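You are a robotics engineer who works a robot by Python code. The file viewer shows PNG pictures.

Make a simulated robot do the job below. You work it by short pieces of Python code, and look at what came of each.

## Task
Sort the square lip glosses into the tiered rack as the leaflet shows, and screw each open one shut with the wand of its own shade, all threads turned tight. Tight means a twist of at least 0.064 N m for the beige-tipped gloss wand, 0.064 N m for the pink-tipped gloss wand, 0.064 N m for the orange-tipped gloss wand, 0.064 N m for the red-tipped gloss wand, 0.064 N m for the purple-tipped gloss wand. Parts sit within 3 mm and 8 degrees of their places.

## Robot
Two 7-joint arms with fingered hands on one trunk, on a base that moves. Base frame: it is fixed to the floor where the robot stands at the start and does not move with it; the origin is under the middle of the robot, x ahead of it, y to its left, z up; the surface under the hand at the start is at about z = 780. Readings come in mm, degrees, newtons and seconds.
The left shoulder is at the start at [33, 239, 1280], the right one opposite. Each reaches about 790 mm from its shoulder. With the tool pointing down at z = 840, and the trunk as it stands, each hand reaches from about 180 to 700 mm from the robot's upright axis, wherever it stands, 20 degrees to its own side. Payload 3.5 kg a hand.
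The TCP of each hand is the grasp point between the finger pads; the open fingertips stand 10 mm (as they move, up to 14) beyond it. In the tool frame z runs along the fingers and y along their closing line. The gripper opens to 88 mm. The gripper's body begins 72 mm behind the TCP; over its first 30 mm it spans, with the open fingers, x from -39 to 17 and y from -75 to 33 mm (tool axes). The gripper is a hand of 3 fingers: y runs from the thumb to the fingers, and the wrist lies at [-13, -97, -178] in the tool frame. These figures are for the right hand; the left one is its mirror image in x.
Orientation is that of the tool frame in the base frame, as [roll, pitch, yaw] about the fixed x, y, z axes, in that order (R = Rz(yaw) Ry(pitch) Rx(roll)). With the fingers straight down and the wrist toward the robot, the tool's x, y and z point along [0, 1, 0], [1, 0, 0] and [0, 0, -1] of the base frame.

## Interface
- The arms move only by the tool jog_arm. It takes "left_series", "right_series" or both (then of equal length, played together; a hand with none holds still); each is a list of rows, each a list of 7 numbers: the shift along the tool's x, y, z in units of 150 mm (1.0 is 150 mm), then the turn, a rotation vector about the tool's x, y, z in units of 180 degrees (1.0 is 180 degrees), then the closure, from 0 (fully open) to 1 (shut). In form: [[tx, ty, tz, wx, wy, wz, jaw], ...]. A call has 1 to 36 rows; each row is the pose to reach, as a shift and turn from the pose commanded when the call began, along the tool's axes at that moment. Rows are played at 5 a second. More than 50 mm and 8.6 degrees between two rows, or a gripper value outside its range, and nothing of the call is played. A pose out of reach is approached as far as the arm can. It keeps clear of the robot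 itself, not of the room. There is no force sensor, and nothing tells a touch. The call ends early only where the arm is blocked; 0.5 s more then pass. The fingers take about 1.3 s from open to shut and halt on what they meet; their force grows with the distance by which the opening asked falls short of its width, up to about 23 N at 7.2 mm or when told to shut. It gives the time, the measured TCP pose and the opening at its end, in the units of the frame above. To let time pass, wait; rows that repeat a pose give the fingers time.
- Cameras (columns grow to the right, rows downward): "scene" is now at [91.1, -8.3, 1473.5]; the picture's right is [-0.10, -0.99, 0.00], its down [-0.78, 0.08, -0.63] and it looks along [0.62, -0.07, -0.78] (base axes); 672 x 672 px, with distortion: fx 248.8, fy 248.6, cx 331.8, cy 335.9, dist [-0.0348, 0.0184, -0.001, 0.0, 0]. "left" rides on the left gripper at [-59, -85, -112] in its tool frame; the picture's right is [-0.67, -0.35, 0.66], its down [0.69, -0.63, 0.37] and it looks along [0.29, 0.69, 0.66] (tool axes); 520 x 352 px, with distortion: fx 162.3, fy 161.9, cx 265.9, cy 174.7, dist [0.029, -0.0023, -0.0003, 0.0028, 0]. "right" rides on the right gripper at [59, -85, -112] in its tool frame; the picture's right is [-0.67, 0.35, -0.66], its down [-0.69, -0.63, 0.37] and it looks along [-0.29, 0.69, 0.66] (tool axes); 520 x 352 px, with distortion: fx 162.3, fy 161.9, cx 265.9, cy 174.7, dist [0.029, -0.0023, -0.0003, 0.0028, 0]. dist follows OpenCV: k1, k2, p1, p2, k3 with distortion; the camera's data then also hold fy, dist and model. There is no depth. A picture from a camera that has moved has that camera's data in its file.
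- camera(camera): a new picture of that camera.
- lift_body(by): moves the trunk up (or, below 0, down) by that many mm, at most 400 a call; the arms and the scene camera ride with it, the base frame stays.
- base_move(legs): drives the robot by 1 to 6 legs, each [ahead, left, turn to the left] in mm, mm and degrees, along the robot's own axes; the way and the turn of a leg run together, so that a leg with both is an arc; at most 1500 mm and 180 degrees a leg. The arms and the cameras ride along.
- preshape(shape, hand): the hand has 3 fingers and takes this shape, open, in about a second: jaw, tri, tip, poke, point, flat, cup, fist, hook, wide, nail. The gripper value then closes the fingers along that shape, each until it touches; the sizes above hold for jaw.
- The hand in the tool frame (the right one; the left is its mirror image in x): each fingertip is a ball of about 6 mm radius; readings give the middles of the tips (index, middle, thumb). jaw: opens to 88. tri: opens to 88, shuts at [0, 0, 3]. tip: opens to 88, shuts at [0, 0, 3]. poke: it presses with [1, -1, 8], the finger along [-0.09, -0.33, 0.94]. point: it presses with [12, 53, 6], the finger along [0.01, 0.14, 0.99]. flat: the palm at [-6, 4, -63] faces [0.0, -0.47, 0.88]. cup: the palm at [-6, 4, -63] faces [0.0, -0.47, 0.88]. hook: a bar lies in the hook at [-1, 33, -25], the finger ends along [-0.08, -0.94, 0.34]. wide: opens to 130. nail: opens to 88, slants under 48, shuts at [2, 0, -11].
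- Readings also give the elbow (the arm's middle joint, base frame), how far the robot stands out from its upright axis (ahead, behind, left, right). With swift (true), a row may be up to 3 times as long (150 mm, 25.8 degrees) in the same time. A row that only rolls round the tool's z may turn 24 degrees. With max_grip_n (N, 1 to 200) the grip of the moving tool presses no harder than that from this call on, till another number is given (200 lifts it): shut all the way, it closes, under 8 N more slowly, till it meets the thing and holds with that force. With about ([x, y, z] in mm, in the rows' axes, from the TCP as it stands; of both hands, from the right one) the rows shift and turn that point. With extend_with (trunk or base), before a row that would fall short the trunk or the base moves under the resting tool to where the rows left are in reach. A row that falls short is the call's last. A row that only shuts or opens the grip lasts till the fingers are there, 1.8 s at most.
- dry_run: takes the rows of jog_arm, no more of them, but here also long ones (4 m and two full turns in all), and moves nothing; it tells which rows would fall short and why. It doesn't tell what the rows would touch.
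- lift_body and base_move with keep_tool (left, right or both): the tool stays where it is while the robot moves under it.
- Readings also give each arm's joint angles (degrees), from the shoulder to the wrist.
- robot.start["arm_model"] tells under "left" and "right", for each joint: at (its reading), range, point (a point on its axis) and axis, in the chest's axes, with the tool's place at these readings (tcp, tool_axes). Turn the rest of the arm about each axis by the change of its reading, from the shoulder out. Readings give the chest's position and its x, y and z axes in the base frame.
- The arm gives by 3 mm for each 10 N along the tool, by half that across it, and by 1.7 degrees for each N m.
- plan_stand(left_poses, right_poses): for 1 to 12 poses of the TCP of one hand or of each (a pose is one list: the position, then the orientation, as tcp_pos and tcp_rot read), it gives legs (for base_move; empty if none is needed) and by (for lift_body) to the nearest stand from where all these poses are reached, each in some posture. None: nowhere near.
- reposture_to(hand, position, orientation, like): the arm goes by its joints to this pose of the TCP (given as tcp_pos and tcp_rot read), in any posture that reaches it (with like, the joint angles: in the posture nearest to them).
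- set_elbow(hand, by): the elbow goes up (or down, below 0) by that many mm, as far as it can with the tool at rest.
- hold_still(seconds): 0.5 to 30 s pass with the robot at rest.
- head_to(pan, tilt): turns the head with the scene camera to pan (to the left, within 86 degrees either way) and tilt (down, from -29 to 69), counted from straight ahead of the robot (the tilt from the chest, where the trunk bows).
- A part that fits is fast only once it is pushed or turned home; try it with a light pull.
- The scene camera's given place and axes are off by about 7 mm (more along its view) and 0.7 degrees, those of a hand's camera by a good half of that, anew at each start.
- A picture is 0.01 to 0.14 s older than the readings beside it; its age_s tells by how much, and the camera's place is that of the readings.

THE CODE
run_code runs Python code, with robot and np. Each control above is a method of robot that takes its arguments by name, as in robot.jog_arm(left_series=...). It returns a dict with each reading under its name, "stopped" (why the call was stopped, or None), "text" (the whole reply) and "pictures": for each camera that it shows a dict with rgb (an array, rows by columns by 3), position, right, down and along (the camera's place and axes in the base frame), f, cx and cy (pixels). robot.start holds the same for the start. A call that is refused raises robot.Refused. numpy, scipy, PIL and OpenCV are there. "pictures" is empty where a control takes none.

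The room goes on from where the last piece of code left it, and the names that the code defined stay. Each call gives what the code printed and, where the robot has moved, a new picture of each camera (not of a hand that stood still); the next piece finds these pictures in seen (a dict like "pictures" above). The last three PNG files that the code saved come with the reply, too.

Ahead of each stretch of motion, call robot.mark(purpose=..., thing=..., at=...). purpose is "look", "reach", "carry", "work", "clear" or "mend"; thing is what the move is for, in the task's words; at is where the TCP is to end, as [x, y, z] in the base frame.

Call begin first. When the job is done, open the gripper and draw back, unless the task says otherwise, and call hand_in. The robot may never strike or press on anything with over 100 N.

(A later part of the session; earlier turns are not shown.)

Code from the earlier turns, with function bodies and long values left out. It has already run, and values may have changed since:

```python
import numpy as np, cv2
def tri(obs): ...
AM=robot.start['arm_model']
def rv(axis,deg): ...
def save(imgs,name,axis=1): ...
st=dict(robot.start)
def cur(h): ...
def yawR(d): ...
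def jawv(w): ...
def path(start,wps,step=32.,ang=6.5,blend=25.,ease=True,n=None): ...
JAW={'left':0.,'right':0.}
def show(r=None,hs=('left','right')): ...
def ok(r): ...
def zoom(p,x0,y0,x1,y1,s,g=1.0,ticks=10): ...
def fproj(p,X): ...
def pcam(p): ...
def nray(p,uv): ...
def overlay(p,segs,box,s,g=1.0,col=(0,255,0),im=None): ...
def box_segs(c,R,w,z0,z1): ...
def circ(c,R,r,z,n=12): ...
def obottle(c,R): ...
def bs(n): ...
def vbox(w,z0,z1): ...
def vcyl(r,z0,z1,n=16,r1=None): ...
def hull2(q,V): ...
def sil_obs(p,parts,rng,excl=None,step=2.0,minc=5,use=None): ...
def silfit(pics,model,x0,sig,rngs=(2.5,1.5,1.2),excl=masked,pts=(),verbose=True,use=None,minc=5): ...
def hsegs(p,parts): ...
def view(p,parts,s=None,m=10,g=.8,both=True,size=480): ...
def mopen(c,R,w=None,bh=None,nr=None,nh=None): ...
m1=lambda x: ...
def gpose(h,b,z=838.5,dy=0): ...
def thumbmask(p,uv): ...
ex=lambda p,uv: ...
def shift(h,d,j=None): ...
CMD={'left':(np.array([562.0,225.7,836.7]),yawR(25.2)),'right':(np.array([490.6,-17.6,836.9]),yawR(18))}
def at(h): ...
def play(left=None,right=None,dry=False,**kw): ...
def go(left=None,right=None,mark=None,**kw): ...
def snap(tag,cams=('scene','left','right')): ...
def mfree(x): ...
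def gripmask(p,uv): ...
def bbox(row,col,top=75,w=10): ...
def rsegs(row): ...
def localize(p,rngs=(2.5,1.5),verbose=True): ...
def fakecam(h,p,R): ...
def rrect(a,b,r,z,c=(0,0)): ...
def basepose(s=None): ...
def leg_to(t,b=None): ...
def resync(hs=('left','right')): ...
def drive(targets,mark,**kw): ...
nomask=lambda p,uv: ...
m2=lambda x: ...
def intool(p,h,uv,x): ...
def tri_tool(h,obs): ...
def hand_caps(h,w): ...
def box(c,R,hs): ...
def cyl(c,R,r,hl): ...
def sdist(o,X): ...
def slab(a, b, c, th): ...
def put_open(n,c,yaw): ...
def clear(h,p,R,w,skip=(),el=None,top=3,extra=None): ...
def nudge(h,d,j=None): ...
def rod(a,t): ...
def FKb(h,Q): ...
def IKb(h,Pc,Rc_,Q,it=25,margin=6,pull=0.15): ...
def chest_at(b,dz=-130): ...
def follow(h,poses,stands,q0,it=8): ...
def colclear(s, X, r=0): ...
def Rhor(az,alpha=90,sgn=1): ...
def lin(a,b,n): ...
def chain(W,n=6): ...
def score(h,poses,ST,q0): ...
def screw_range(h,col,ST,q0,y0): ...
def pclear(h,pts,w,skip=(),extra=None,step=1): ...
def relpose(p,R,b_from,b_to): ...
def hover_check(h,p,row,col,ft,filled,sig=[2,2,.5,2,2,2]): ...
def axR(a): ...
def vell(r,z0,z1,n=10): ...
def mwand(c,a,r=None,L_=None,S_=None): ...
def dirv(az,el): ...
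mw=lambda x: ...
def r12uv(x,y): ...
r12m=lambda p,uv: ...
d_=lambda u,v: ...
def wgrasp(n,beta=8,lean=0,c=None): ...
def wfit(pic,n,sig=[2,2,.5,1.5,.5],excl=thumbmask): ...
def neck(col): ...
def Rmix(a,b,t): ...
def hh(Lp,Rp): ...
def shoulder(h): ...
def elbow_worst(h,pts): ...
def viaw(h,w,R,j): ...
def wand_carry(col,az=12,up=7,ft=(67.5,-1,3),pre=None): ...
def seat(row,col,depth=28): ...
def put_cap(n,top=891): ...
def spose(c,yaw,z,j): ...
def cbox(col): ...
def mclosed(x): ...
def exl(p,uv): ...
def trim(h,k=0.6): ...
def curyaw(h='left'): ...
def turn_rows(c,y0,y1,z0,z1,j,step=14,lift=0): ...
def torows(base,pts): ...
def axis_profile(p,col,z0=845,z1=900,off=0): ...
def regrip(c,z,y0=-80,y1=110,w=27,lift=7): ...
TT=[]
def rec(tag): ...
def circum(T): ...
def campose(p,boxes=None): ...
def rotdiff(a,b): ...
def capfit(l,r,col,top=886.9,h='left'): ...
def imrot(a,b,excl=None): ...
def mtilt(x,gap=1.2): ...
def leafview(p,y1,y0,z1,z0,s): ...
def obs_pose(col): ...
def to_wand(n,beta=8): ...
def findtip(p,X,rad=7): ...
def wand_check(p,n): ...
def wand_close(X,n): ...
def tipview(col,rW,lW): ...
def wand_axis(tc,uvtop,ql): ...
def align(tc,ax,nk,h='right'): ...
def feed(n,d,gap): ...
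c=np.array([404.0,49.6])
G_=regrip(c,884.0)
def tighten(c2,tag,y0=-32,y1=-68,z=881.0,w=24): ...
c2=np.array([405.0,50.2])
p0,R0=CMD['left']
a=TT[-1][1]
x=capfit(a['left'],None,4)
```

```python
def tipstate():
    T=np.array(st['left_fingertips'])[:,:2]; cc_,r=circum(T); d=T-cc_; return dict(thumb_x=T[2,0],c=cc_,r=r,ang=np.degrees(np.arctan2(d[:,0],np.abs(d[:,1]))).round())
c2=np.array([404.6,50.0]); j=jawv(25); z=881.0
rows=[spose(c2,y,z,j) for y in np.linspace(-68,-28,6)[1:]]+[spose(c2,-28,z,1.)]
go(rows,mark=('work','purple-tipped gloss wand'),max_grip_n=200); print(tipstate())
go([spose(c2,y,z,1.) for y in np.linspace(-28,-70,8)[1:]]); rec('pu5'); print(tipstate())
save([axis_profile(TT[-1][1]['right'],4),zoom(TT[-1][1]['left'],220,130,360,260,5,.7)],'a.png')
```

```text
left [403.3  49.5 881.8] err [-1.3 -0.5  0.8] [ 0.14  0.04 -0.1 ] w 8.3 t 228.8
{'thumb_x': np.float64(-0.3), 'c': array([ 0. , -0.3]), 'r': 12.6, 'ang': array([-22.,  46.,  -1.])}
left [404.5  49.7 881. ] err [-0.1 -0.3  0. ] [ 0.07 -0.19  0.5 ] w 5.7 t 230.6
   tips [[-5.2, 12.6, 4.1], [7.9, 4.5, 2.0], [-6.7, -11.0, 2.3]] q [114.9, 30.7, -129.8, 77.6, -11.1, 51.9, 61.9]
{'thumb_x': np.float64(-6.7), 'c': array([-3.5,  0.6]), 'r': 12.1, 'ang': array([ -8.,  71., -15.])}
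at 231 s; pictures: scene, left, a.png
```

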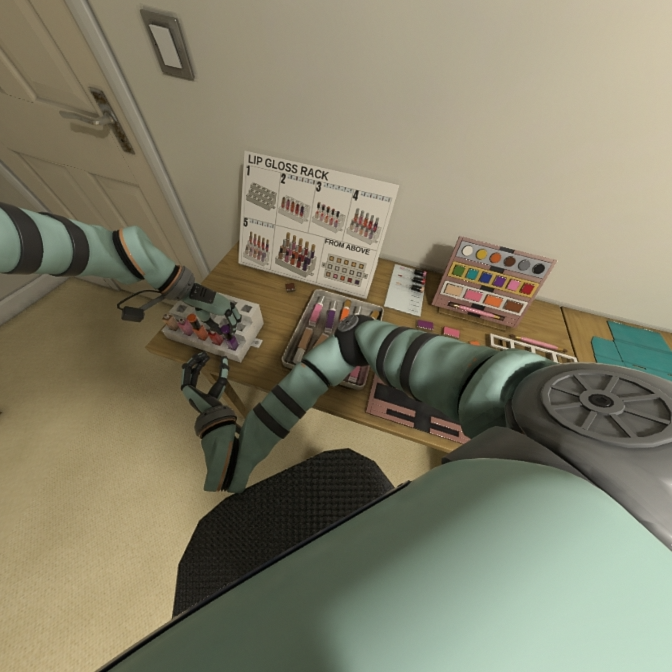

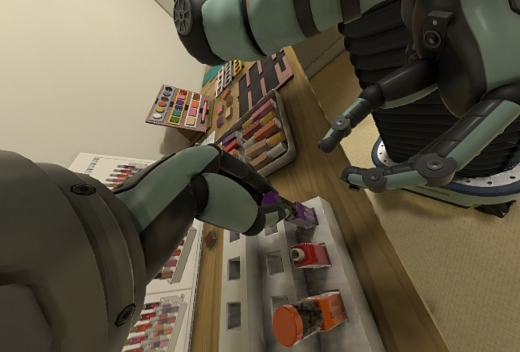

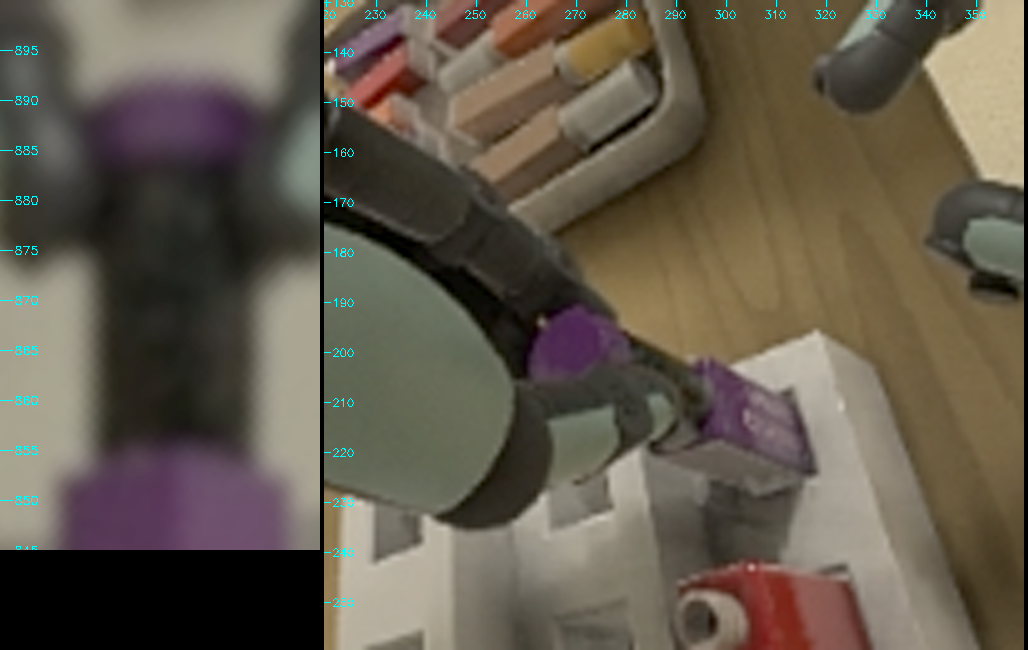

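```python
p0,R0=CMD['left']
go([(p0,R0,jawv(27))],mark=('clear','purple-tipped gloss wand')); rec('pu_open2'); print(imrot(TT[-2][1]['left'],TT[-1][1]['left']))
a=TT[-1][1]; x=capfit(a['left'],None,4); print(seat(0,4))
save([axis_profile(a['right'],4),zoom(a['left'],250,170,330,250,8,.7),overlay(a['left'],hsegs(a['left'],mclosed(x))+rsegs(0),(250,170,330,250),8,.7)],'a.png')
```

```text
left [405.   48.3 881. ] err [ 0.4 -1.7  0. ] [ 0.03 -0.09  0.3 ] w 27.1 t 232.0
   tips [[-5.4, 19.7, 2.4], [9.1, 19.8, 3.0], [-0.8, -20.1, 2.6]] q [114.9, 30.6, -129.8, 77.5, -11.2, 52.1, 61.8]
(array([-0.29, -0.61,  0.02]), array([ 0.09,  0.08, -0.14]), 282, array([0.01, 0.01, 0.01]))
[402.12  50.33 786.06   2.23 403.03  49.63   5.12] sd [0.53 0.42 1.   2.67 1.4  1.08 1.96] n [38] rms 0.87
cap in tool [-1.39 -1.93 -0.  ] top 889.7
[402.84  48.54 785.93]
at 232 s; pictures: scene, left, a.png
```

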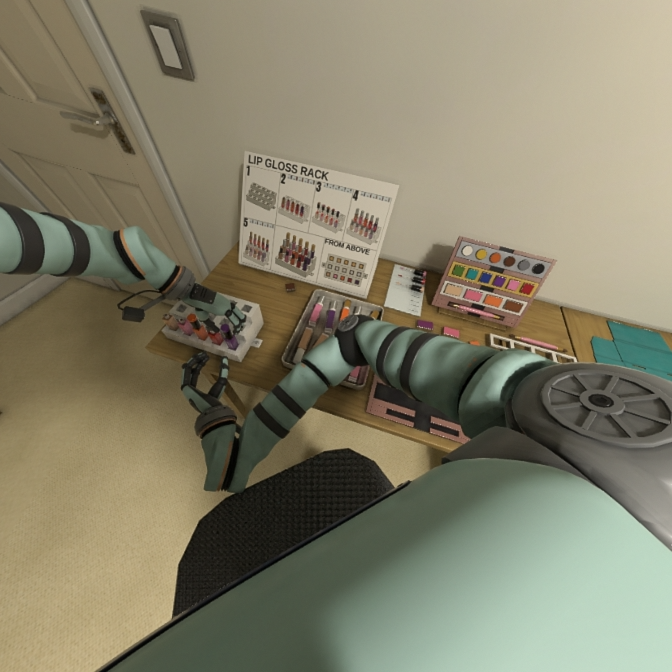

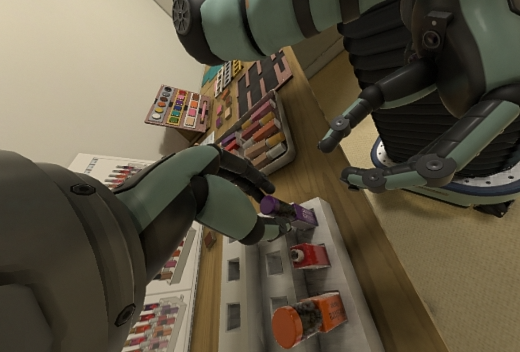

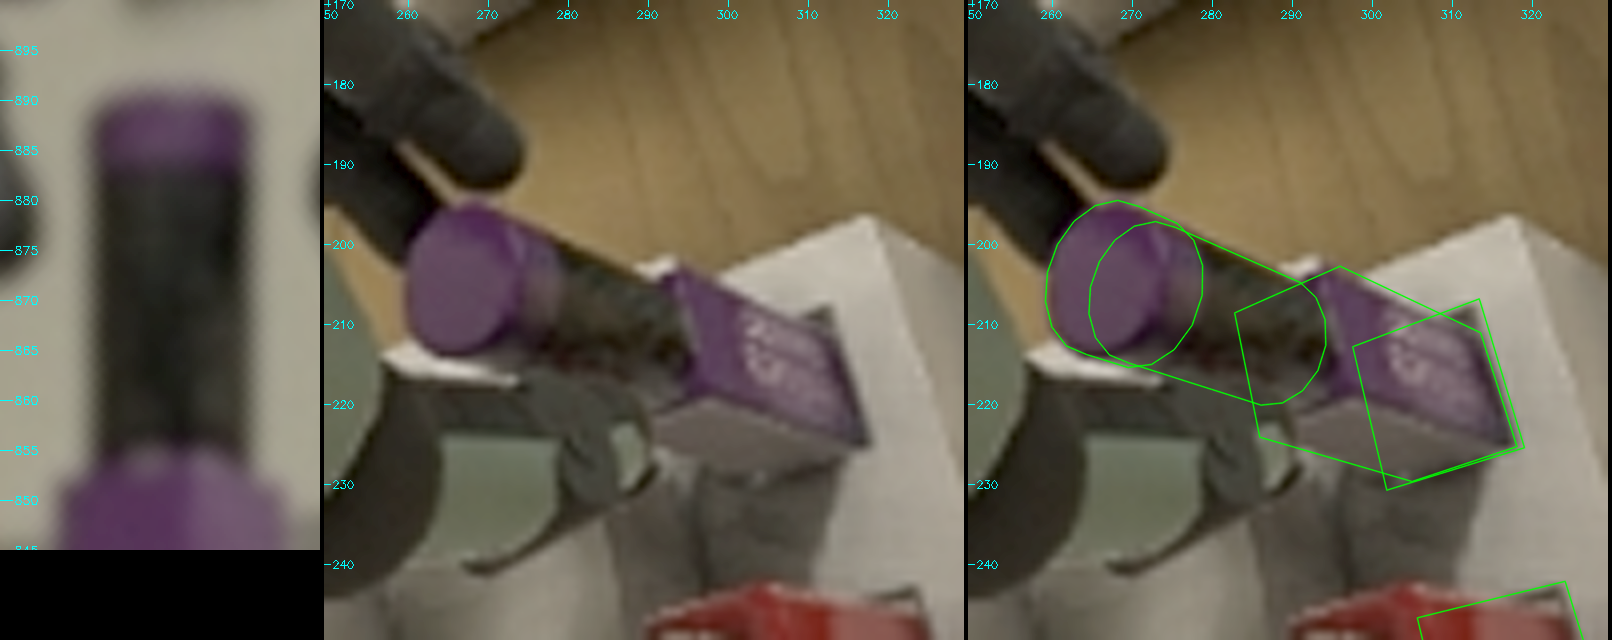

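```python
put_cap('purple',887)
Rp,gp,gR=to_wand('beige')
p0,R0=CMD['left']; jl=JAW['left']
print(pclear('right',Rp[:-3],27), elbow_worst('right',Rp))
for ob in [obs_pose(0),(np.array([370,285,935.]),yawR(-45),jl),(np.array([350,280,935.]),yawR(-50),jl)]:
    Lp=path(at('left'),[(p0+[0,0,45],R0,jl),ob],step=32)
    print(ob[0],len(Lp),len(Rp),hh(Lp,Rp),pclear('left',Lp[2:],27),play(Lp,Rp,dry=True))
    Rt=Rhor(12); tg=neck(0)+[0,0,8]-Rt@np.array([67.5,.5,5.5]); print('  hh at insertion',hh([ob],[(tg,Rt,1)]),hh([ob],[(tg-[0,0,60],Rt,1)]))
```

```text
(27, (8.8, 'w_beige', 'th0')) (array([ 263., -394.,  839.,  311.]), np.float64(302.0), np.float64(448.0))
[395.   303.59 928.  ] 13 31 (55, 0) (0, (26.3, 'c_purple', 'idx0')) True
  hh at insertion (44, 0) (63, 0)
[370. 285. 935.] 12 31 (55, 0) (0, (28.1, 'c_purple', 'idx0')) True
  hh at insertion (17, 0) (47, 0)
[350. 280. 935.] 12 31 (52, 3) (0, (28.0, 'c_purple', 'idx0')) True
  hh at insertion (6, 0) (40, 0)
at 232 s; pictures: scene
```

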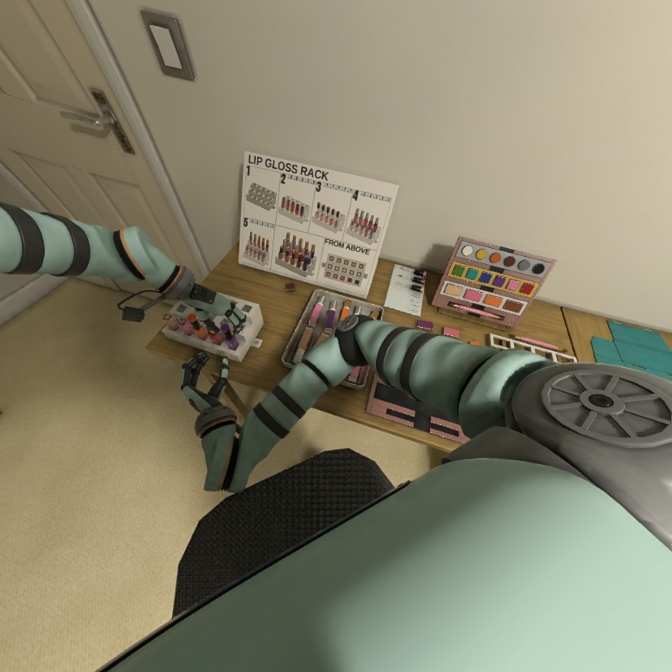

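```python
ob=obs_pose(0); Lp=path(at('left'),[(p0+[0,0,45],R0,jl),ob],step=28)
go(Lp,Rp,mark=('reach','beige-tipped gloss wand',Rp[-1][0])); a=snap('be_g'); X=wand_check(a['right'],'beige'); show()
```

```text
left [396.9 302.4 929.7] err [ 1.9  -1.19  1.7 ] [ 0.03 -0.28  0.3 ] w 29.2 t 239.3
right [ 791.  -351.   799.1] err [ 0.42 -0.5  -1.44] [ 0.1  0.2 -0.1] w 24.4 t 239.3
tip seen [206.34 162.33] exp [206.72 162.41] [ 791.79 -290.16  793.5 ] cap middle in tool [-0.67  0.03  5.65]
left [396.9, 302.4, 929.7] [179.8, -0.2, 50.3] w 29.2 q [93.4, 31.1, -106.9, 13.0, -47.3, 95.6, 60.3] el [139.8, 152.3, 1140.3]
right [791.0, -351.0, 799.1] [172.2, -0.1, 89.9] w 24.4 q [15.3, 63.4, -13.6, 92.1, 42.8, -73.6, 88.3] el [484.8, -586.8, 1003.5]
t 239.3 chest [66.4, -290.9, 1144.2] base [54.6, -303.2, 43.2] stopped None
at 239 s; pictures: scene, right, left, a.png
```

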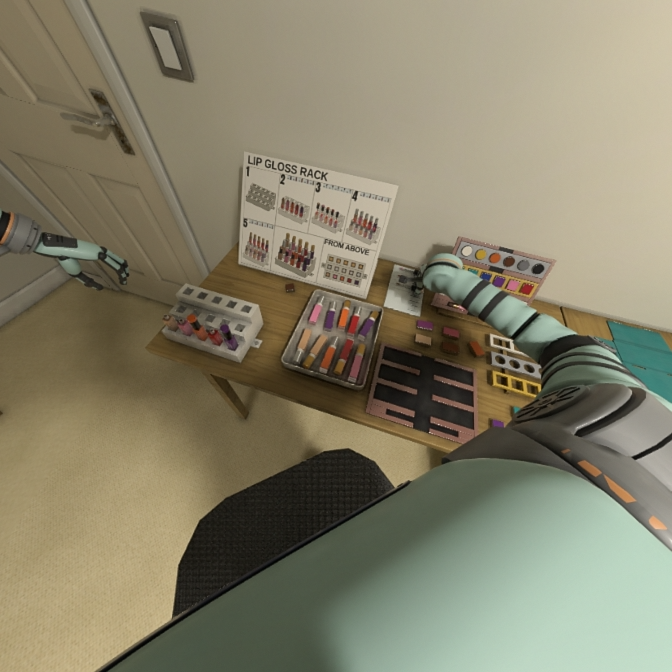

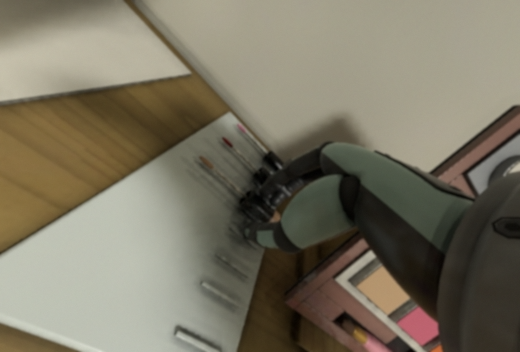

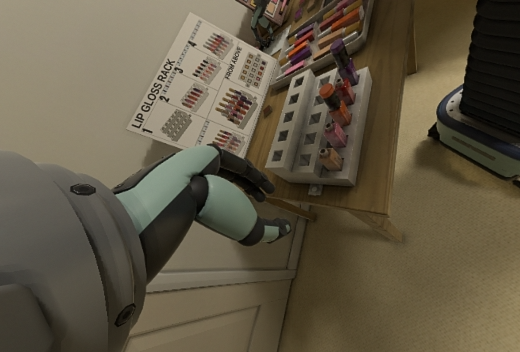

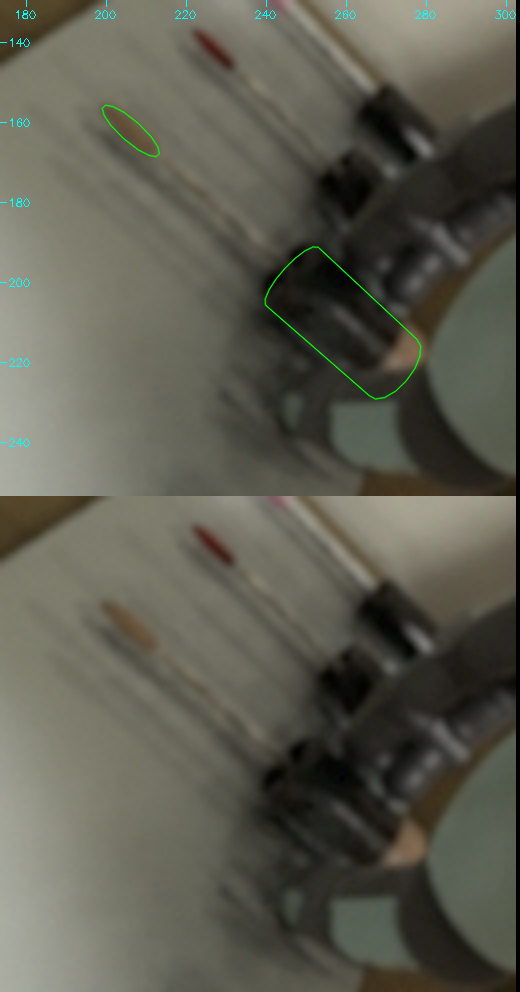

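```python
wand_close(X,'beige')
Rp,tgt,Rt=wand_carry(0,up=8,ft=(67.5,0.5,5.5))
print(len(Rp),pclear('right',Rp[3:],15,extra=rod((0,0,4),(68,0,5),3) if False else None),hh([at('left')],Rp),elbow_worst('right',Rp))
go(right=Rp,mark=('carry','beige-tipped gloss wand')); a=snap('be_h',('right','left')); rW,lW=a['right'],a['left']; print(st['right_fingertips'])
fr,fl=tipview(0,rW,lW)
```

```text
right [ 791.1 -350.4  799.5] err [-0.26 -0.23  0.72] [ 0.1  0.2 -0.1] w 13.3 t 240.5
[[4.5, 11.8, 2.6], [-8.6, 12.7, 3.4], [0.0, -12.9, 1.9]]
30 (0, (30.5, 'palette', 'mid2')) (43, 27) (array([ 323., -333.,  862.,  355.]), np.float64(341.0), np.float64(546.0))
right [394.4 207.8 936.1] err [-0.07  0.85  0.67] [ 0.06  0.29 -0.2 ] w 12.9 t 247.0
[[4.5, 11.8, 2.6], [-8.6, 12.7, 3.4], [0.0, -12.9, 1.9]]
loc left [-0.17  0.46  0.18 -0.06 -0.04 -0.01] 63 0.75
at 247 s; pictures: scene, right, a.png
```

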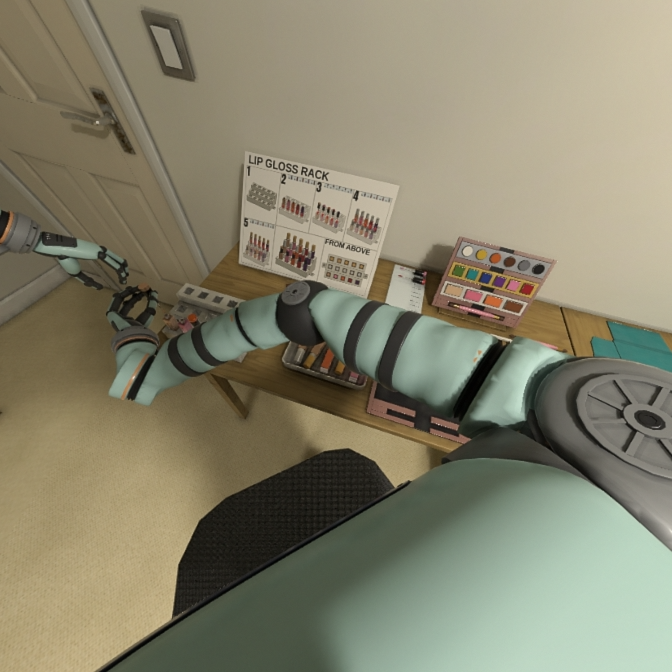

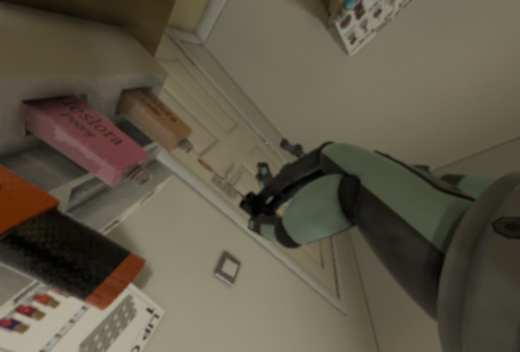

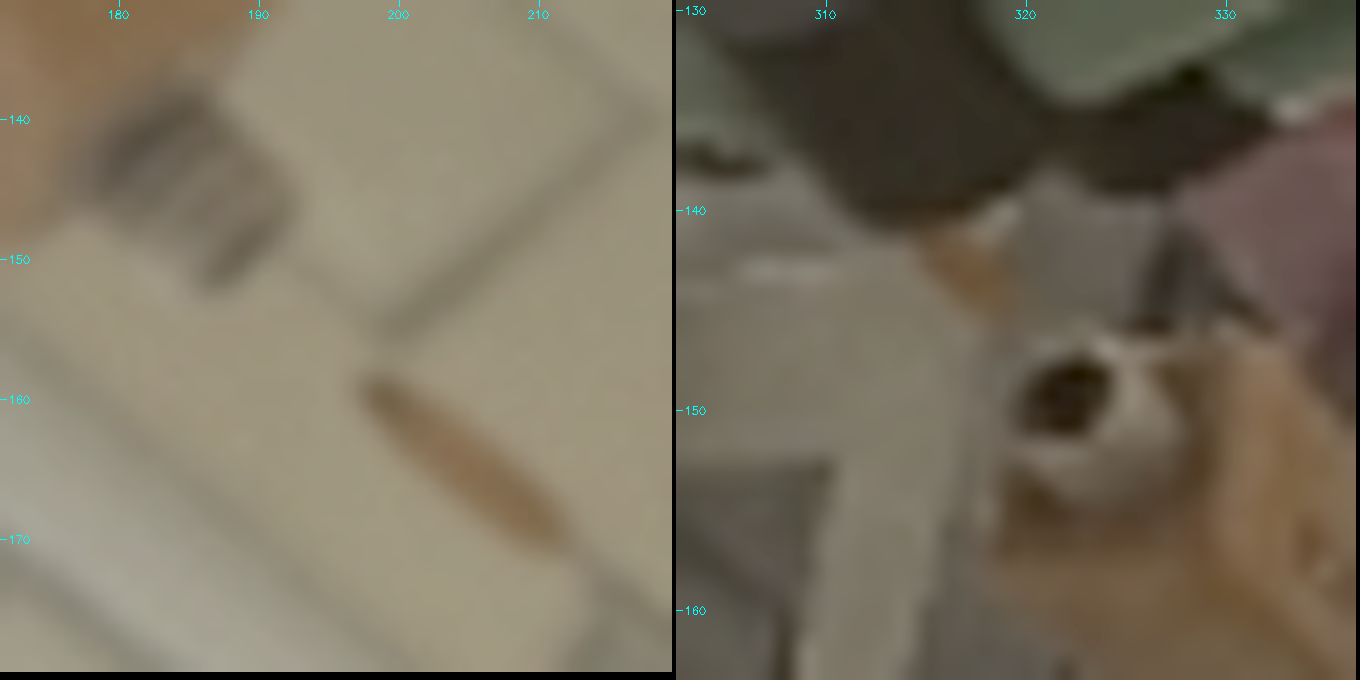

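```python
qr,ql=pcam(rW),pcam(lW)
nk,e1=tri([(qr,fr(252,254)),(ql,fl(1068,398))]); te,e2=tri([(qr,fr(364,378)),(ql,fl(998,316))]); print(nk,e1,te,e2,neck(0))
T,R=cur('right'); print('tip end in tool',R.T@(te-T),'d',nk-te)
# wand line in the left picture
u=fproj(ql,[te,te+[0,0,40],te+[0,0,84]]); print(u)
im=overlay(lW,[(te,te+[0,0,84]),(nk,nk+[0,0,4])],(255,75,345,165),8,.7)
im2=overlay(rW,[(te,te+[0,0,84]),(nk,nk+[0,0,4])],(180,135,280,235),7,.7)
save([im,zoom(lW,255,75,345,165,8,.7),im2],'a.png')
```

```text
[399.42 208.68 860.39] [array([ 0. , -0.2]), array([-0.1, -0.1])] [400.18 207.53 869.14] [array([-0. ,  0.5]), array([0.2, 0.2])] [399.75 208.59 859.93]
tip end in tool [66.92 -1.59  5.92] d [-0.77  1.15 -8.75]
[[318.83 145.52]
 [303.61 128.88]
 [281.22 104.17]]
at 247 s; pictures: none, as the robot has not moved
```

```python
import os; print(os.getcwd(), os.path.abspath('a.png')); save([im,zoom(lW,255,75,345,165,8,.7),im2],'b.png')
```

```text
/workdir/runs/start0 /workdir/runs/start0/a.png
at 247 s; pictures: none, as the robot has not moved
```

View /workdir/runs/start0/b.png

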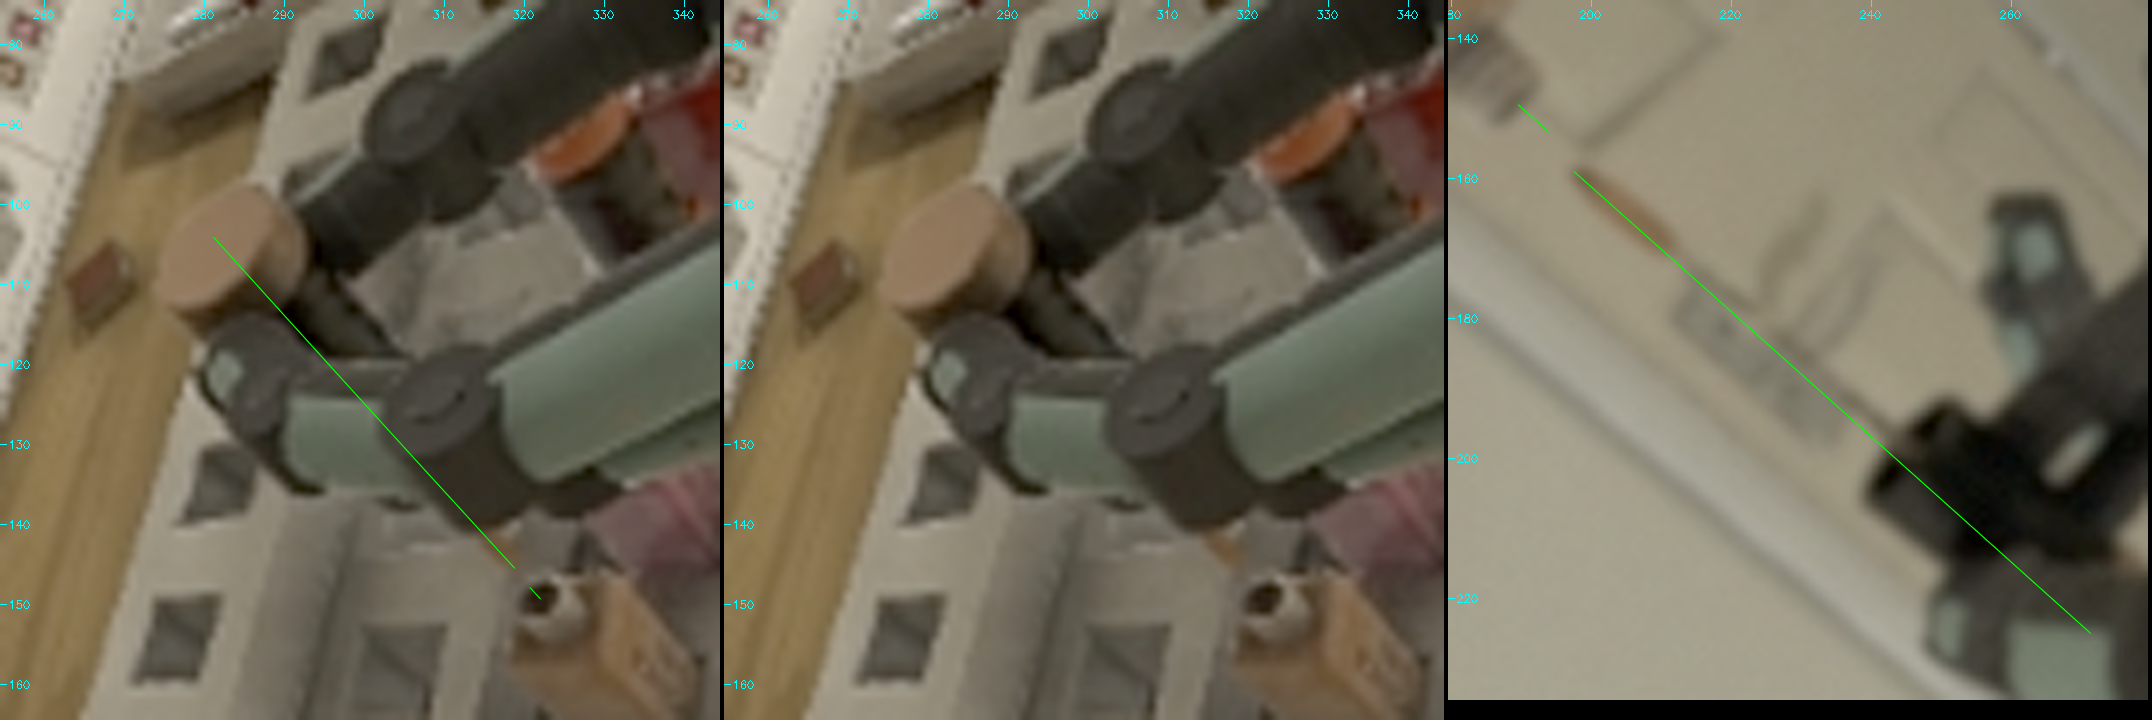

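```python
a=feed('beige',np.array([-0.7,0.85,0]),8.75)
```

```text
(8, (16.2, 'o_pinkneck', 'th0'))
right [393.5 209.1 873.9] err [-0.27  1.3   0.22] [ 0.07  0.07 -0.1 ] w 12.9 t 249.1
[[4.5, 11.8, 2.6], [-9.6, 12.5, 2.8], [-1.4, -12.7, 2.5]]
at 249 s; pictures: scene, right, a.png
```

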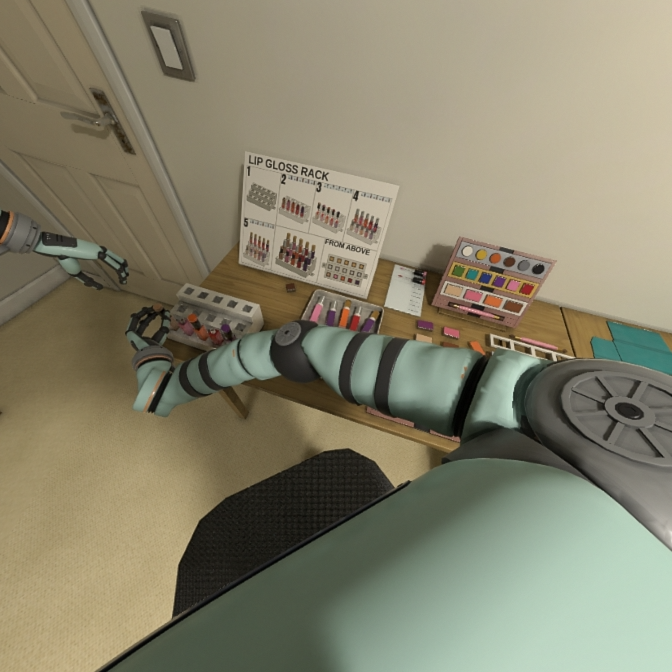

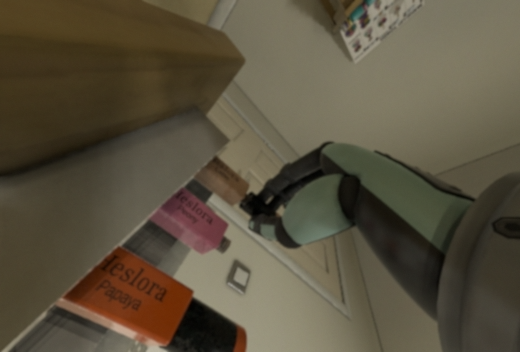

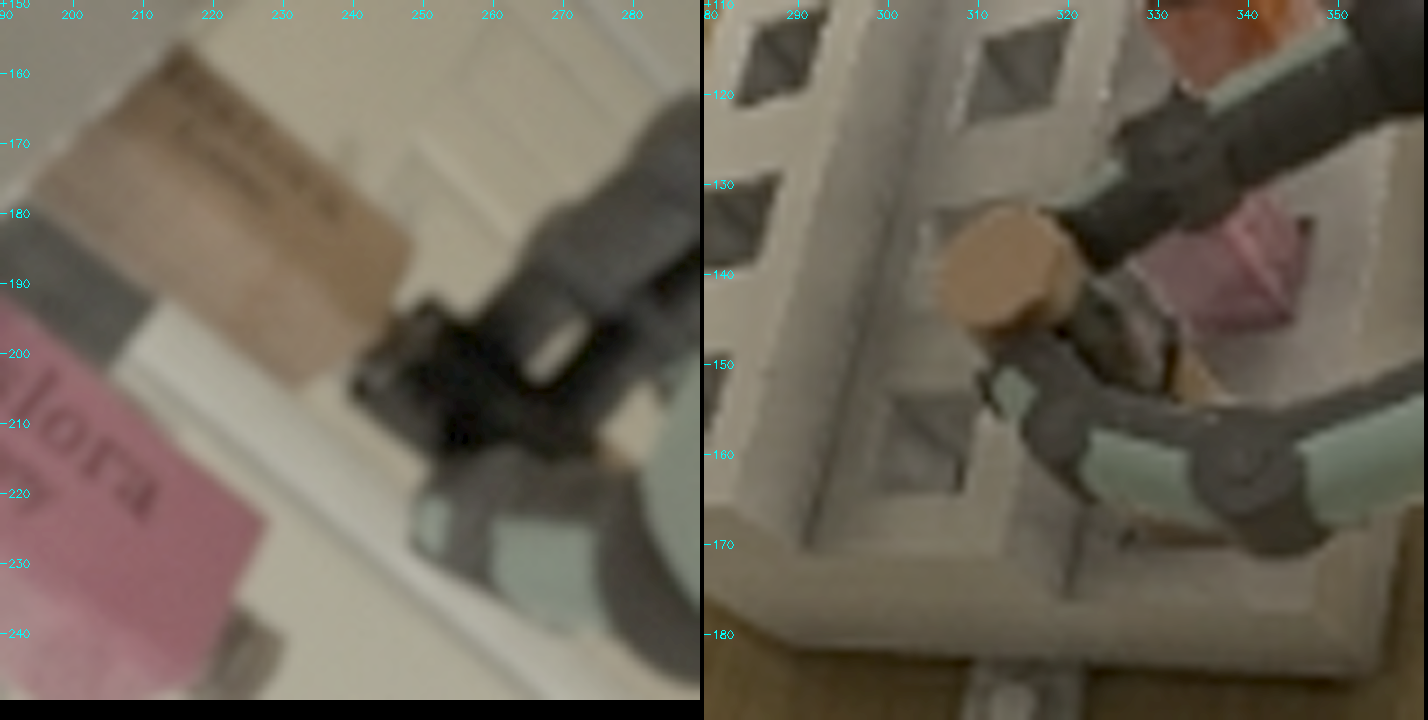

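```python
put_cap('beige')
p0,R0=CMD['right']; j=jawv(26)
Rp=[(p0,R0,j)]+path((p0,R0,j),[(p0+R0@[-3,0,-68],R0,j)],step=22)
c=np.array([400.0,209.0]); jl=jawv(27)
for ys in (125,135,142):
    Lp=[at('left')]*2+path(at('left'),[spose(c+[0,50],25,932,jl),spose(c,ys-20,918,jl),spose(c,ys-6,905,jl)],step=30,ang=6.8)
    print(ys,len(Lp),len(Rp),hh(Lp,Rp),pclear('left',Lp,27),pclear('right',Rp,26,skip=['c_beige']),play(Lp,Rp,dry=True))
    for y in (-50,-60):
        print('  ',y,play(Lp[::3]+[spose(c,ys,887,jl)]+[spose(c,yy,884,jl) for yy in np.linspace(ys,y,12)],None,dry=True))
print(hh([spose(c,y,884,jl) for y in np.linspace(135,-55,20)],[Rp[-1]]))
```

```text
dry 32 left hand would fall short: row 15, 16, 17, 18, 19, 20, 21, 22, 23, 24, 25, 26, 27, 28, 29, 30, 31, 32 (row 15: joint 3, 7 at its end (1 is at the shoulder); short by 5.0 mm and 6.0 degrees; another posture of the arm reaches the last pose; with extend_with the robot looks for a place from which the rows are in reach)
left fingertips at the last pose, as now bent (base frame): [[394.0, 229.0, 903.0], [381.0, 222.0, 903.0], [410.0, 189.0, 903.0]]
right fingertips at the last pose, as now bent (base frame): [[329.0, 206.0, 872.0], [328.0, 207.0, 887.0], [333.0, 181.0, 878.0]]
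125 32 6 (47, 31) (31, (10.0, 'c_beige', 'th0')) (0, (11.1, 'o_beigeneck', 'idx0')) False
dry 24 left hand would fall short: row 6, 7, 8, 9, 10, 11, 12, 13, 14, 15, 16, 17, 18, 19, 20 (row 6: joint 3, 7 at its end (1 is at the shoulder); short by 9.0 mm and 13.0 degrees; another posture of the arm reaches the last pose; with extend_with the robot looks for a place from which the rows are in reach)
left fingertips at the last pose, as now bent (base frame): [[409.0, 189.0, 882.0], [420.0, 198.0, 882.0], [386.0, 224.0, 882.0]]
   -50 False
dry 24 left hand would fall short: row 6, 7, 8, 9, 10, 11, 12, 13, 14, 15, 16, 17, 18, 19, 20 (row 6: joint 3, 7 at its end (1 is at the shoulder); short by 9.0 mm and 13.0 degrees; another posture of the arm reaches the last pose; with extend_with the robot looks for a place from which the rows are in reach)
left fingertips at the last pose, as now bent (base frame): [[406.0, 187.0, 882.0], [418.0, 194.0, 882.0], [389.0, 226.0, 882.0]]
   -60 False
dry 34 left hand would fall short: row 15, 16, 17, 18, 19, 20, 21, 22, 23, 24, 25, 26, 27, 28, 29, 30, 31, 32, 33, 34 (row 15: joint 3, 7 at its end (1 is at the shoulder); short by 4.0 mm and 5.0 degrees; another posture of the arm reaches the last pose; with extend_with the robot looks for a place from which the rows are in reach)
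left fingertips at the last pose, as now bent (base frame): [[390.0, 227.0, 903.0], [379.0, 218.0, 903.0], [413.0, 191.0, 903.0]]
right fingertips at the last pose, as now bent (base frame): [[329.0, 206.0, 872.0], [328.0, 207.0, 887.0], [333.0, 181.0, 878.0]]
135 34 6 (44, 33) (33, (10.0, 'c_beige', 'th0')) (0, (11.1, 'o_beigeneck', 'idx0')) False
dry 25 left hand would fall short: row 6, 7, 8, 9, 10, 11, 12, 13, 14, 15, 16, 17, 18, 19, 20, 21 (row 6: joint 3, 7 at its end (1 is at the shoulder); short by 8.0 mm and 12.0 degrees; another posture of the arm reaches the last pose; with extend_with the robot looks for a place from which the rows are in reach)
left fingertips at the last pose, as now bent (base frame): [[409.0, 189.0, 882.0], [420.0, 198.0, 882.0], [386.0, 224.0, 882.0]]
   -50 False
dry 25 left hand would fall short: row 6, 7, 8, 9, 10, 11, 12, 13, 14, 15, 16, 17, 18, 19, 20, 21 (row 6: joint 3, 7 at its end (1 is at the shoulder); short by 8.0 mm and 12.0 degrees; another posture of the arm reaches the last pose; with extend_with the robot looks for a place from which the rows are in reach)
left fingertips at the last pose, as now bent (base frame): [[406.0, 187.0, 882.0], [418.0, 194.0, 882.0], [389.0, 226.0, 882.0]]
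   -60 False
dry 35 left hand would fall short: row 15, 16, 17, 18, 19, 20, 21, 22, 23, 24, 25, 26, 27, 28, 29, 30, 31, 32, 33, 34, 35 (row 15: joint 3, 7 at its end (1 is at the shoulder); short by 4.0 mm and 5.0 degrees; another posture of the arm reaches the last pose; with extend_with the robot looks for a place from which the rows are in reach)
left fingertips at the last pose, as now bent (base frame): [[388.0, 226.0, 903.0], [378.0, 216.0, 903.0], [415.0, 193.0, 903.0]]
right fingertips at the last pose, as now bent (base frame): [[329.0, 206.0, 872.0], [328.0, 207.0, 887.0], [333.0, 181.0, 878.0]]
142 35 6 (42, 34) (34, (10.0, 'c_beige', 'idx0')) (0, (11.1, 'o_beigeneck', 'idx0')) False
dry 25 left hand would fall short: row 6, 7, 8, 9, 10, 11, 12, 13, 14, 15, 16, 17, 18, 19, 20, 21 (row 6: joint 3, 7 at its end (1 is at the shoulder); short by 8.0 mm and 12.0 degrees; another posture of the arm reaches the last pose; with extend_with the robot looks for a place from which the rows are in reach)
left fingertips at the last pose, as now bent (base frame): [[409.0, 189.0, 882.0], [420.0, 198.0, 882.0], [386.0, 224.0, 882.0]]
   -50 False
dry 25 left hand would fall short: row 6, 7, 8, 9, 10, 11, 12, 13, 14, 15, 16, 17, 18, 19, 20, 21 (row 6: joint 3, 7 at its end (1 is at the shoulder); short by 8.0 mm and 12.0 degrees; another posture of the arm reaches the last pose; with extend_with the robot looks for a place from which the rows are in reach)
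left fingertips at the last pose, as now bent (base frame): [[406.0, 187.0, 882.0], [418.0, 194.0, 882.0], [389.0, 226.0, 882.0]]
   -60 False
(34, 0)
at 249 s; pictures: scene
```

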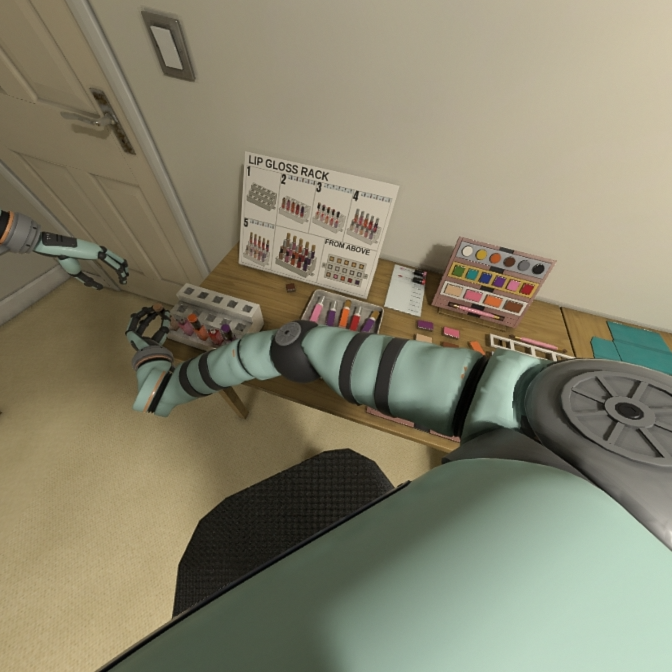

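```python
print(AM['left']['range'],AM['right']['range'])
b=basepose(); ST=[np.r_[b,-130]]
q0=st['left_joint angles']; print(q0)
def trace(h,poses,q0,ST=None,every=1):
    ST=ST or [np.r_[basepose(),-130]]
    E,Q,EL,WR=follow(h,poses,ST,q0,it=15)
    for i in range(0,len(poses),every): print(i,round(float(E[i,0]),1),Q[i,0].round(),EL[i,0].round())
    return Q[:,0]
Q=trace('left',[spose(c,y,887,jl) for y in np.arange(-50,150,15)],q0)
Q=trace('left',[spose(c,y,887,jl) for y in np.arange(140,-70,-15)],[130.6, 9.6, -128.6, 85.8, 133.0, -81.2, 168.4])
```

```text
[[-66.0, 170.0], [-23.0, 147.0], [-147.0, 147.0], [2.0, 144.0], [-164.0, 164.0], [-164.0, 164.0], [-172.0, 172.0]] [[-66.0, 170.0], [-23.0, 147.0], [-147.0, 147.0], [2.0, 144.0], [-164.0, 164.0], [-164.0, 164.0], [-172.0, 172.0]]
[92.5, 30.9, -97.5, 12.1, -57.1, 96.8, 60.7]
0 0.0 [ 88.  42. -87.  52. -64.  76.  79.] [  89.  185. 1133.]
1 0.0 [ 87.  48. -87.  64. -66.  60. 103.] [  61.  199. 1139.]
2 0.0 [ 89.  52. -90.  74. -71.  46. 130.] [  44.  205. 1152.]
3 0.0 [ 94.  54. -98.  82. -83.  34. 164.] [  40.  206. 1174.]
4 15.3 [ 113.   46. -132.   83.  -43.   13.  166.] [  87.  172. 1245.]
5 37.3 [ 118.   41. -141.   85.  -20.    3.  166.] [ 106.  155. 1262.]
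6 0.0 [ 122.   37. -140.   91.   70.  -28.  109.] [ 123.  135. 1276.]
7 0.0 [ 117.   39. -129.   91.   80.  -48.  118.] [ 119.  148. 1256.]
8 0.0 [ 113.   38. -121.   87.   88.  -65.  130.] [ 126.  150. 1237.]
9 0.0 [ 109.   35. -116.   82.   97.  -80.  141.] [ 138.  146. 1218.]
10 0.0 [ 107.   31. -112.   74.  107.  -92.  153.] [ 153.  137. 1201.]
11 0.0 [ 105.   26. -111.   64.  118. -102.  163.] [ 169.  123. 1187.]
12 0.0 [ 110.   17. -127.   52.  139. -101.  166.] [ 199.   85. 1193.]
13 16.4 [ 108.   11. -137.   37.  158. -106.  166.] [ 213.   65. 1170.]
0 3.7 [ 111.   11. -141.   42.  158. -101.  165.] [ 214.   61. 1185.]
1 0.0 [ 112.   18. -128.   56.  136.  -96.  162.] [ 195.   88. 1202.]
2 0.0 [ 111.   25. -120.   68.  119.  -92.  157.] [ 173.  114. 1210.]
3 0.0 [ 108.   32. -113.   77.  104.  -88.  149.] [ 148.  140. 1207.]
4 0.0 [ 103.   39. -106.   84.   90.  -85.  138.] [ 119.  165. 1194.]
5 0.0 [ 97.  44. -98.  89.  80. -80. 123.] [  89.  185. 1176.]
6 0.0 [ 92.  49. -92.  92.  73. -72. 105.] [  63.  198. 1160.]
7 0.0 [ 88.  52. -88.  92.  72. -61.  83.] [  42.  206. 1151.]
8 0.0 [ 86.  54. -85.  90.  77. -51.  58.] [  29.  210. 1145.]
9 0.0 [ 84.  55. -82.  86.  92. -45.  28.] [  24.  211. 1138.]
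10 0.0 [ 80.  53. -75.  79. 109. -50.  -2.] [  26.  209. 1119.]
11 0.0 [ 75.  48. -65.  71. 121. -64. -22.] [  38.  202. 1095.]
12 0.0 [ 74.  42. -56.  60. 128. -81. -37.] [  62.  188. 1077.]
13 0.0 [ 75.  34. -48.  46. 132. -99. -48.] [  97.  169. 1071.]
at 249 s; pictures: none, as the robot has not moved
```

```python
def fkw(h,q):
    t,Rt,pts,_=FKb(h,np.array([q],float)); cp,cR=chest_at(basepose(),DZ); return cp+cR@t[0],cR@Rt[0]
DZ=-130
print(fkw('left',q0)[0],cur('left')[0])
jl=jawv(27); best=[]
for tl in (0,10,18,26):
  for ym in (10,20,30):
    # tilt the tool so that the flange axis lines up with the forearm near yaw ym
    Rm=yawR(ym); pm=np.r_[c+[0,30],940]
    E,Q,EL,WR=follow('left',[(pm,Rm)],ST,[100,45,-105,80,-60,30,150],it=15); f_=WR[0,0]-EL[0,0]; f_/=np.linalg.norm(f_); ax=Rm@np.array([0,.602,.799]); v=np.cross(ax,f_); ang=np.degrees(np.arcsin(np.linalg.norm(v)))
    Rm=rv(v/np.linalg.norm(v),tl)@Rm
    Lp=[at('left')]*2+path(at('left'),[(pm,Rm,jl),spose(c,85,922,jl),spose(c,122,905,jl)],step=30,ang=6.8)
    r=robot.dry_run(left_series=torows(CMD['left'],Lp[2:]))
    print(tl,ym,round(ang),len(Lp),hh(Lp,Rp),pclear('left',Lp,27),ok(r),r['text'][:0 if ok(r) else 150])
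```

```text
[392.14 298.4  930.67] [395.6 303.2 930.1]
0 10 18 33 (46, 32) (32, (10.0, 'c_beige', 'th0')) False left hand would fall short: row 14, 15, 16, 17, 18, 19, 20, 21, 22, 23, 24, 25, 26, 27, 28, 29, 30, 31 (row 14: joint 5, 7 at its end (1 is at the sho
0 20 17 33 (46, 32) (32, (10.0, 'c_beige', 'th0')) False left hand would fall short: row 13, 14, 15, 16, 17, 18, 19, 20, 21, 22, 23, 24, 25, 26, 27, 28, 29, 30, 31 (row 13: joint 3, 7 at its end (1 is at the
0 30 18 33 (46, 32) (32, (10.0, 'c_beige', 'th0')) False left hand would fall short: row 13, 14, 15, 16, 17, 18, 19, 20, 21, 22, 23, 24, 25, 26, 27, 28, 29, 30, 31 (row 13: joint 3, 7 at its end (1 is at the
10 10 18 33 (46, 32) (32, (10.0, 'c_beige', 'th0')) True 
10 20 17 33 (46, 32) (32, (10.0, 'c_beige', 'th0')) True 
10 30 18 33 (46, 32) (32, (10.0, 'c_beige', 'th0')) True 
18 10 18 34 (46, 33) (33, (10.0, 'c_beige', 'th0')) True 
18 20 17 34 (46, 33) (33, (10.0, 'c_beige', 'th0')) True 
18 30 18 34 (46, 33) (33, (10.0, 'c_beige', 'th0')) True 
26 10 18 34 (46, 33) (33, (10.0, 'c_beige', 'th0')) True 
26 20 17 35 (46, 34) (34, (10.0, 'c_beige', 'th0')) True 
26 30 18 35 (46, 34) (34, (10.0, 'c_beige', 'th0')) True
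at 249 s; pictures: scene
```

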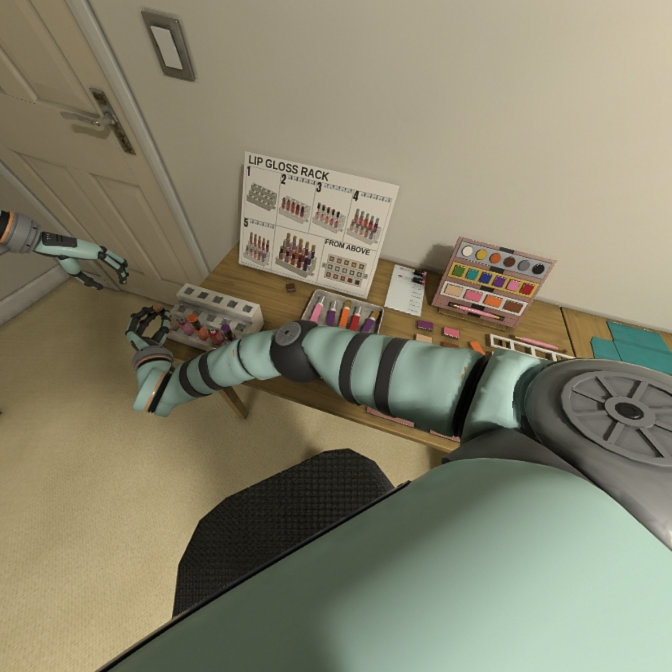

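```python
def lean_via(c,ym=20,tl=16,off=(0,30),z=940):
    Rm=yawR(ym); pm=np.r_[c+off,z]; ST=[np.r_[basepose(),DZ]]
    E,Q,EL,WR=follow('left',[(pm,Rm)],ST,[100,45,-105,80,-60,30,150],it=15); f_=WR[0,0]-EL[0,0]; f_/=np.linalg.norm(f_); v=np.cross(Rm@np.array([0,.602,.799]),f_)
    return (pm,rv(v/np.linalg.norm(v),tl)@Rm,jawv(27))
Lp=[at('left')]*2+path(at('left'),[lean_via(c),spose(c,85,922,jl),spose(c,124,905,jl)],step=30,ang=6.8)
go(Lp,Rp,mark=('reach','beige-tipped gloss wand'))
a=snap('be_over',('left','right'))
save([axis_profile(a['right'],0),zoom(a['left'],240,160,340,260,6,.7)],'a.png'); show()
for ys,y in ((130,-55),(135,-55),(130,-62)):
    print(ys,y,play([spose(c,ys,887,jl)]+[spose(c,yy,883,jl) for yy in np.linspace(ys,y,16)]+[spose(c,yy,890,jl) for yy in np.linspace(y,ys,16)],None,dry=True))
```

```text
left [399.3 208.  905.6] err [-0.7 -1.   0.6] [0.08 0.06 0.  ] w 27.5 t 257.8
right [328.5 193.2 878.8] err [ 1.24 -0.46  2.12] [ 0.09  0.28 -0.  ] w 25.0 t 257.8
left [399.3, 208.0, 905.6] [179.9, 0.0, -146.0] w 27.5 q [115.7, 19.9, -129.8, 61.2, 137.5, -94.8, 162.7] el [191.3, 87.0, 1228.7]
right [328.5, 193.2, 878.8] [149.6, 89.7, 161.6] w 25.0 q [75.6, -14.8, -91.9, 50.8, 6.0, -97.1, 51.1] el [320.2, -162.3, 1003.6]
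t 257.8 chest [66.1, -289.5, 1143.5] base [54.6, -303.2, 43.2] stopped None
130 -55 True
135 -55 True
130 -62 True
at 258 s; pictures: scene, right, left, a.png
```

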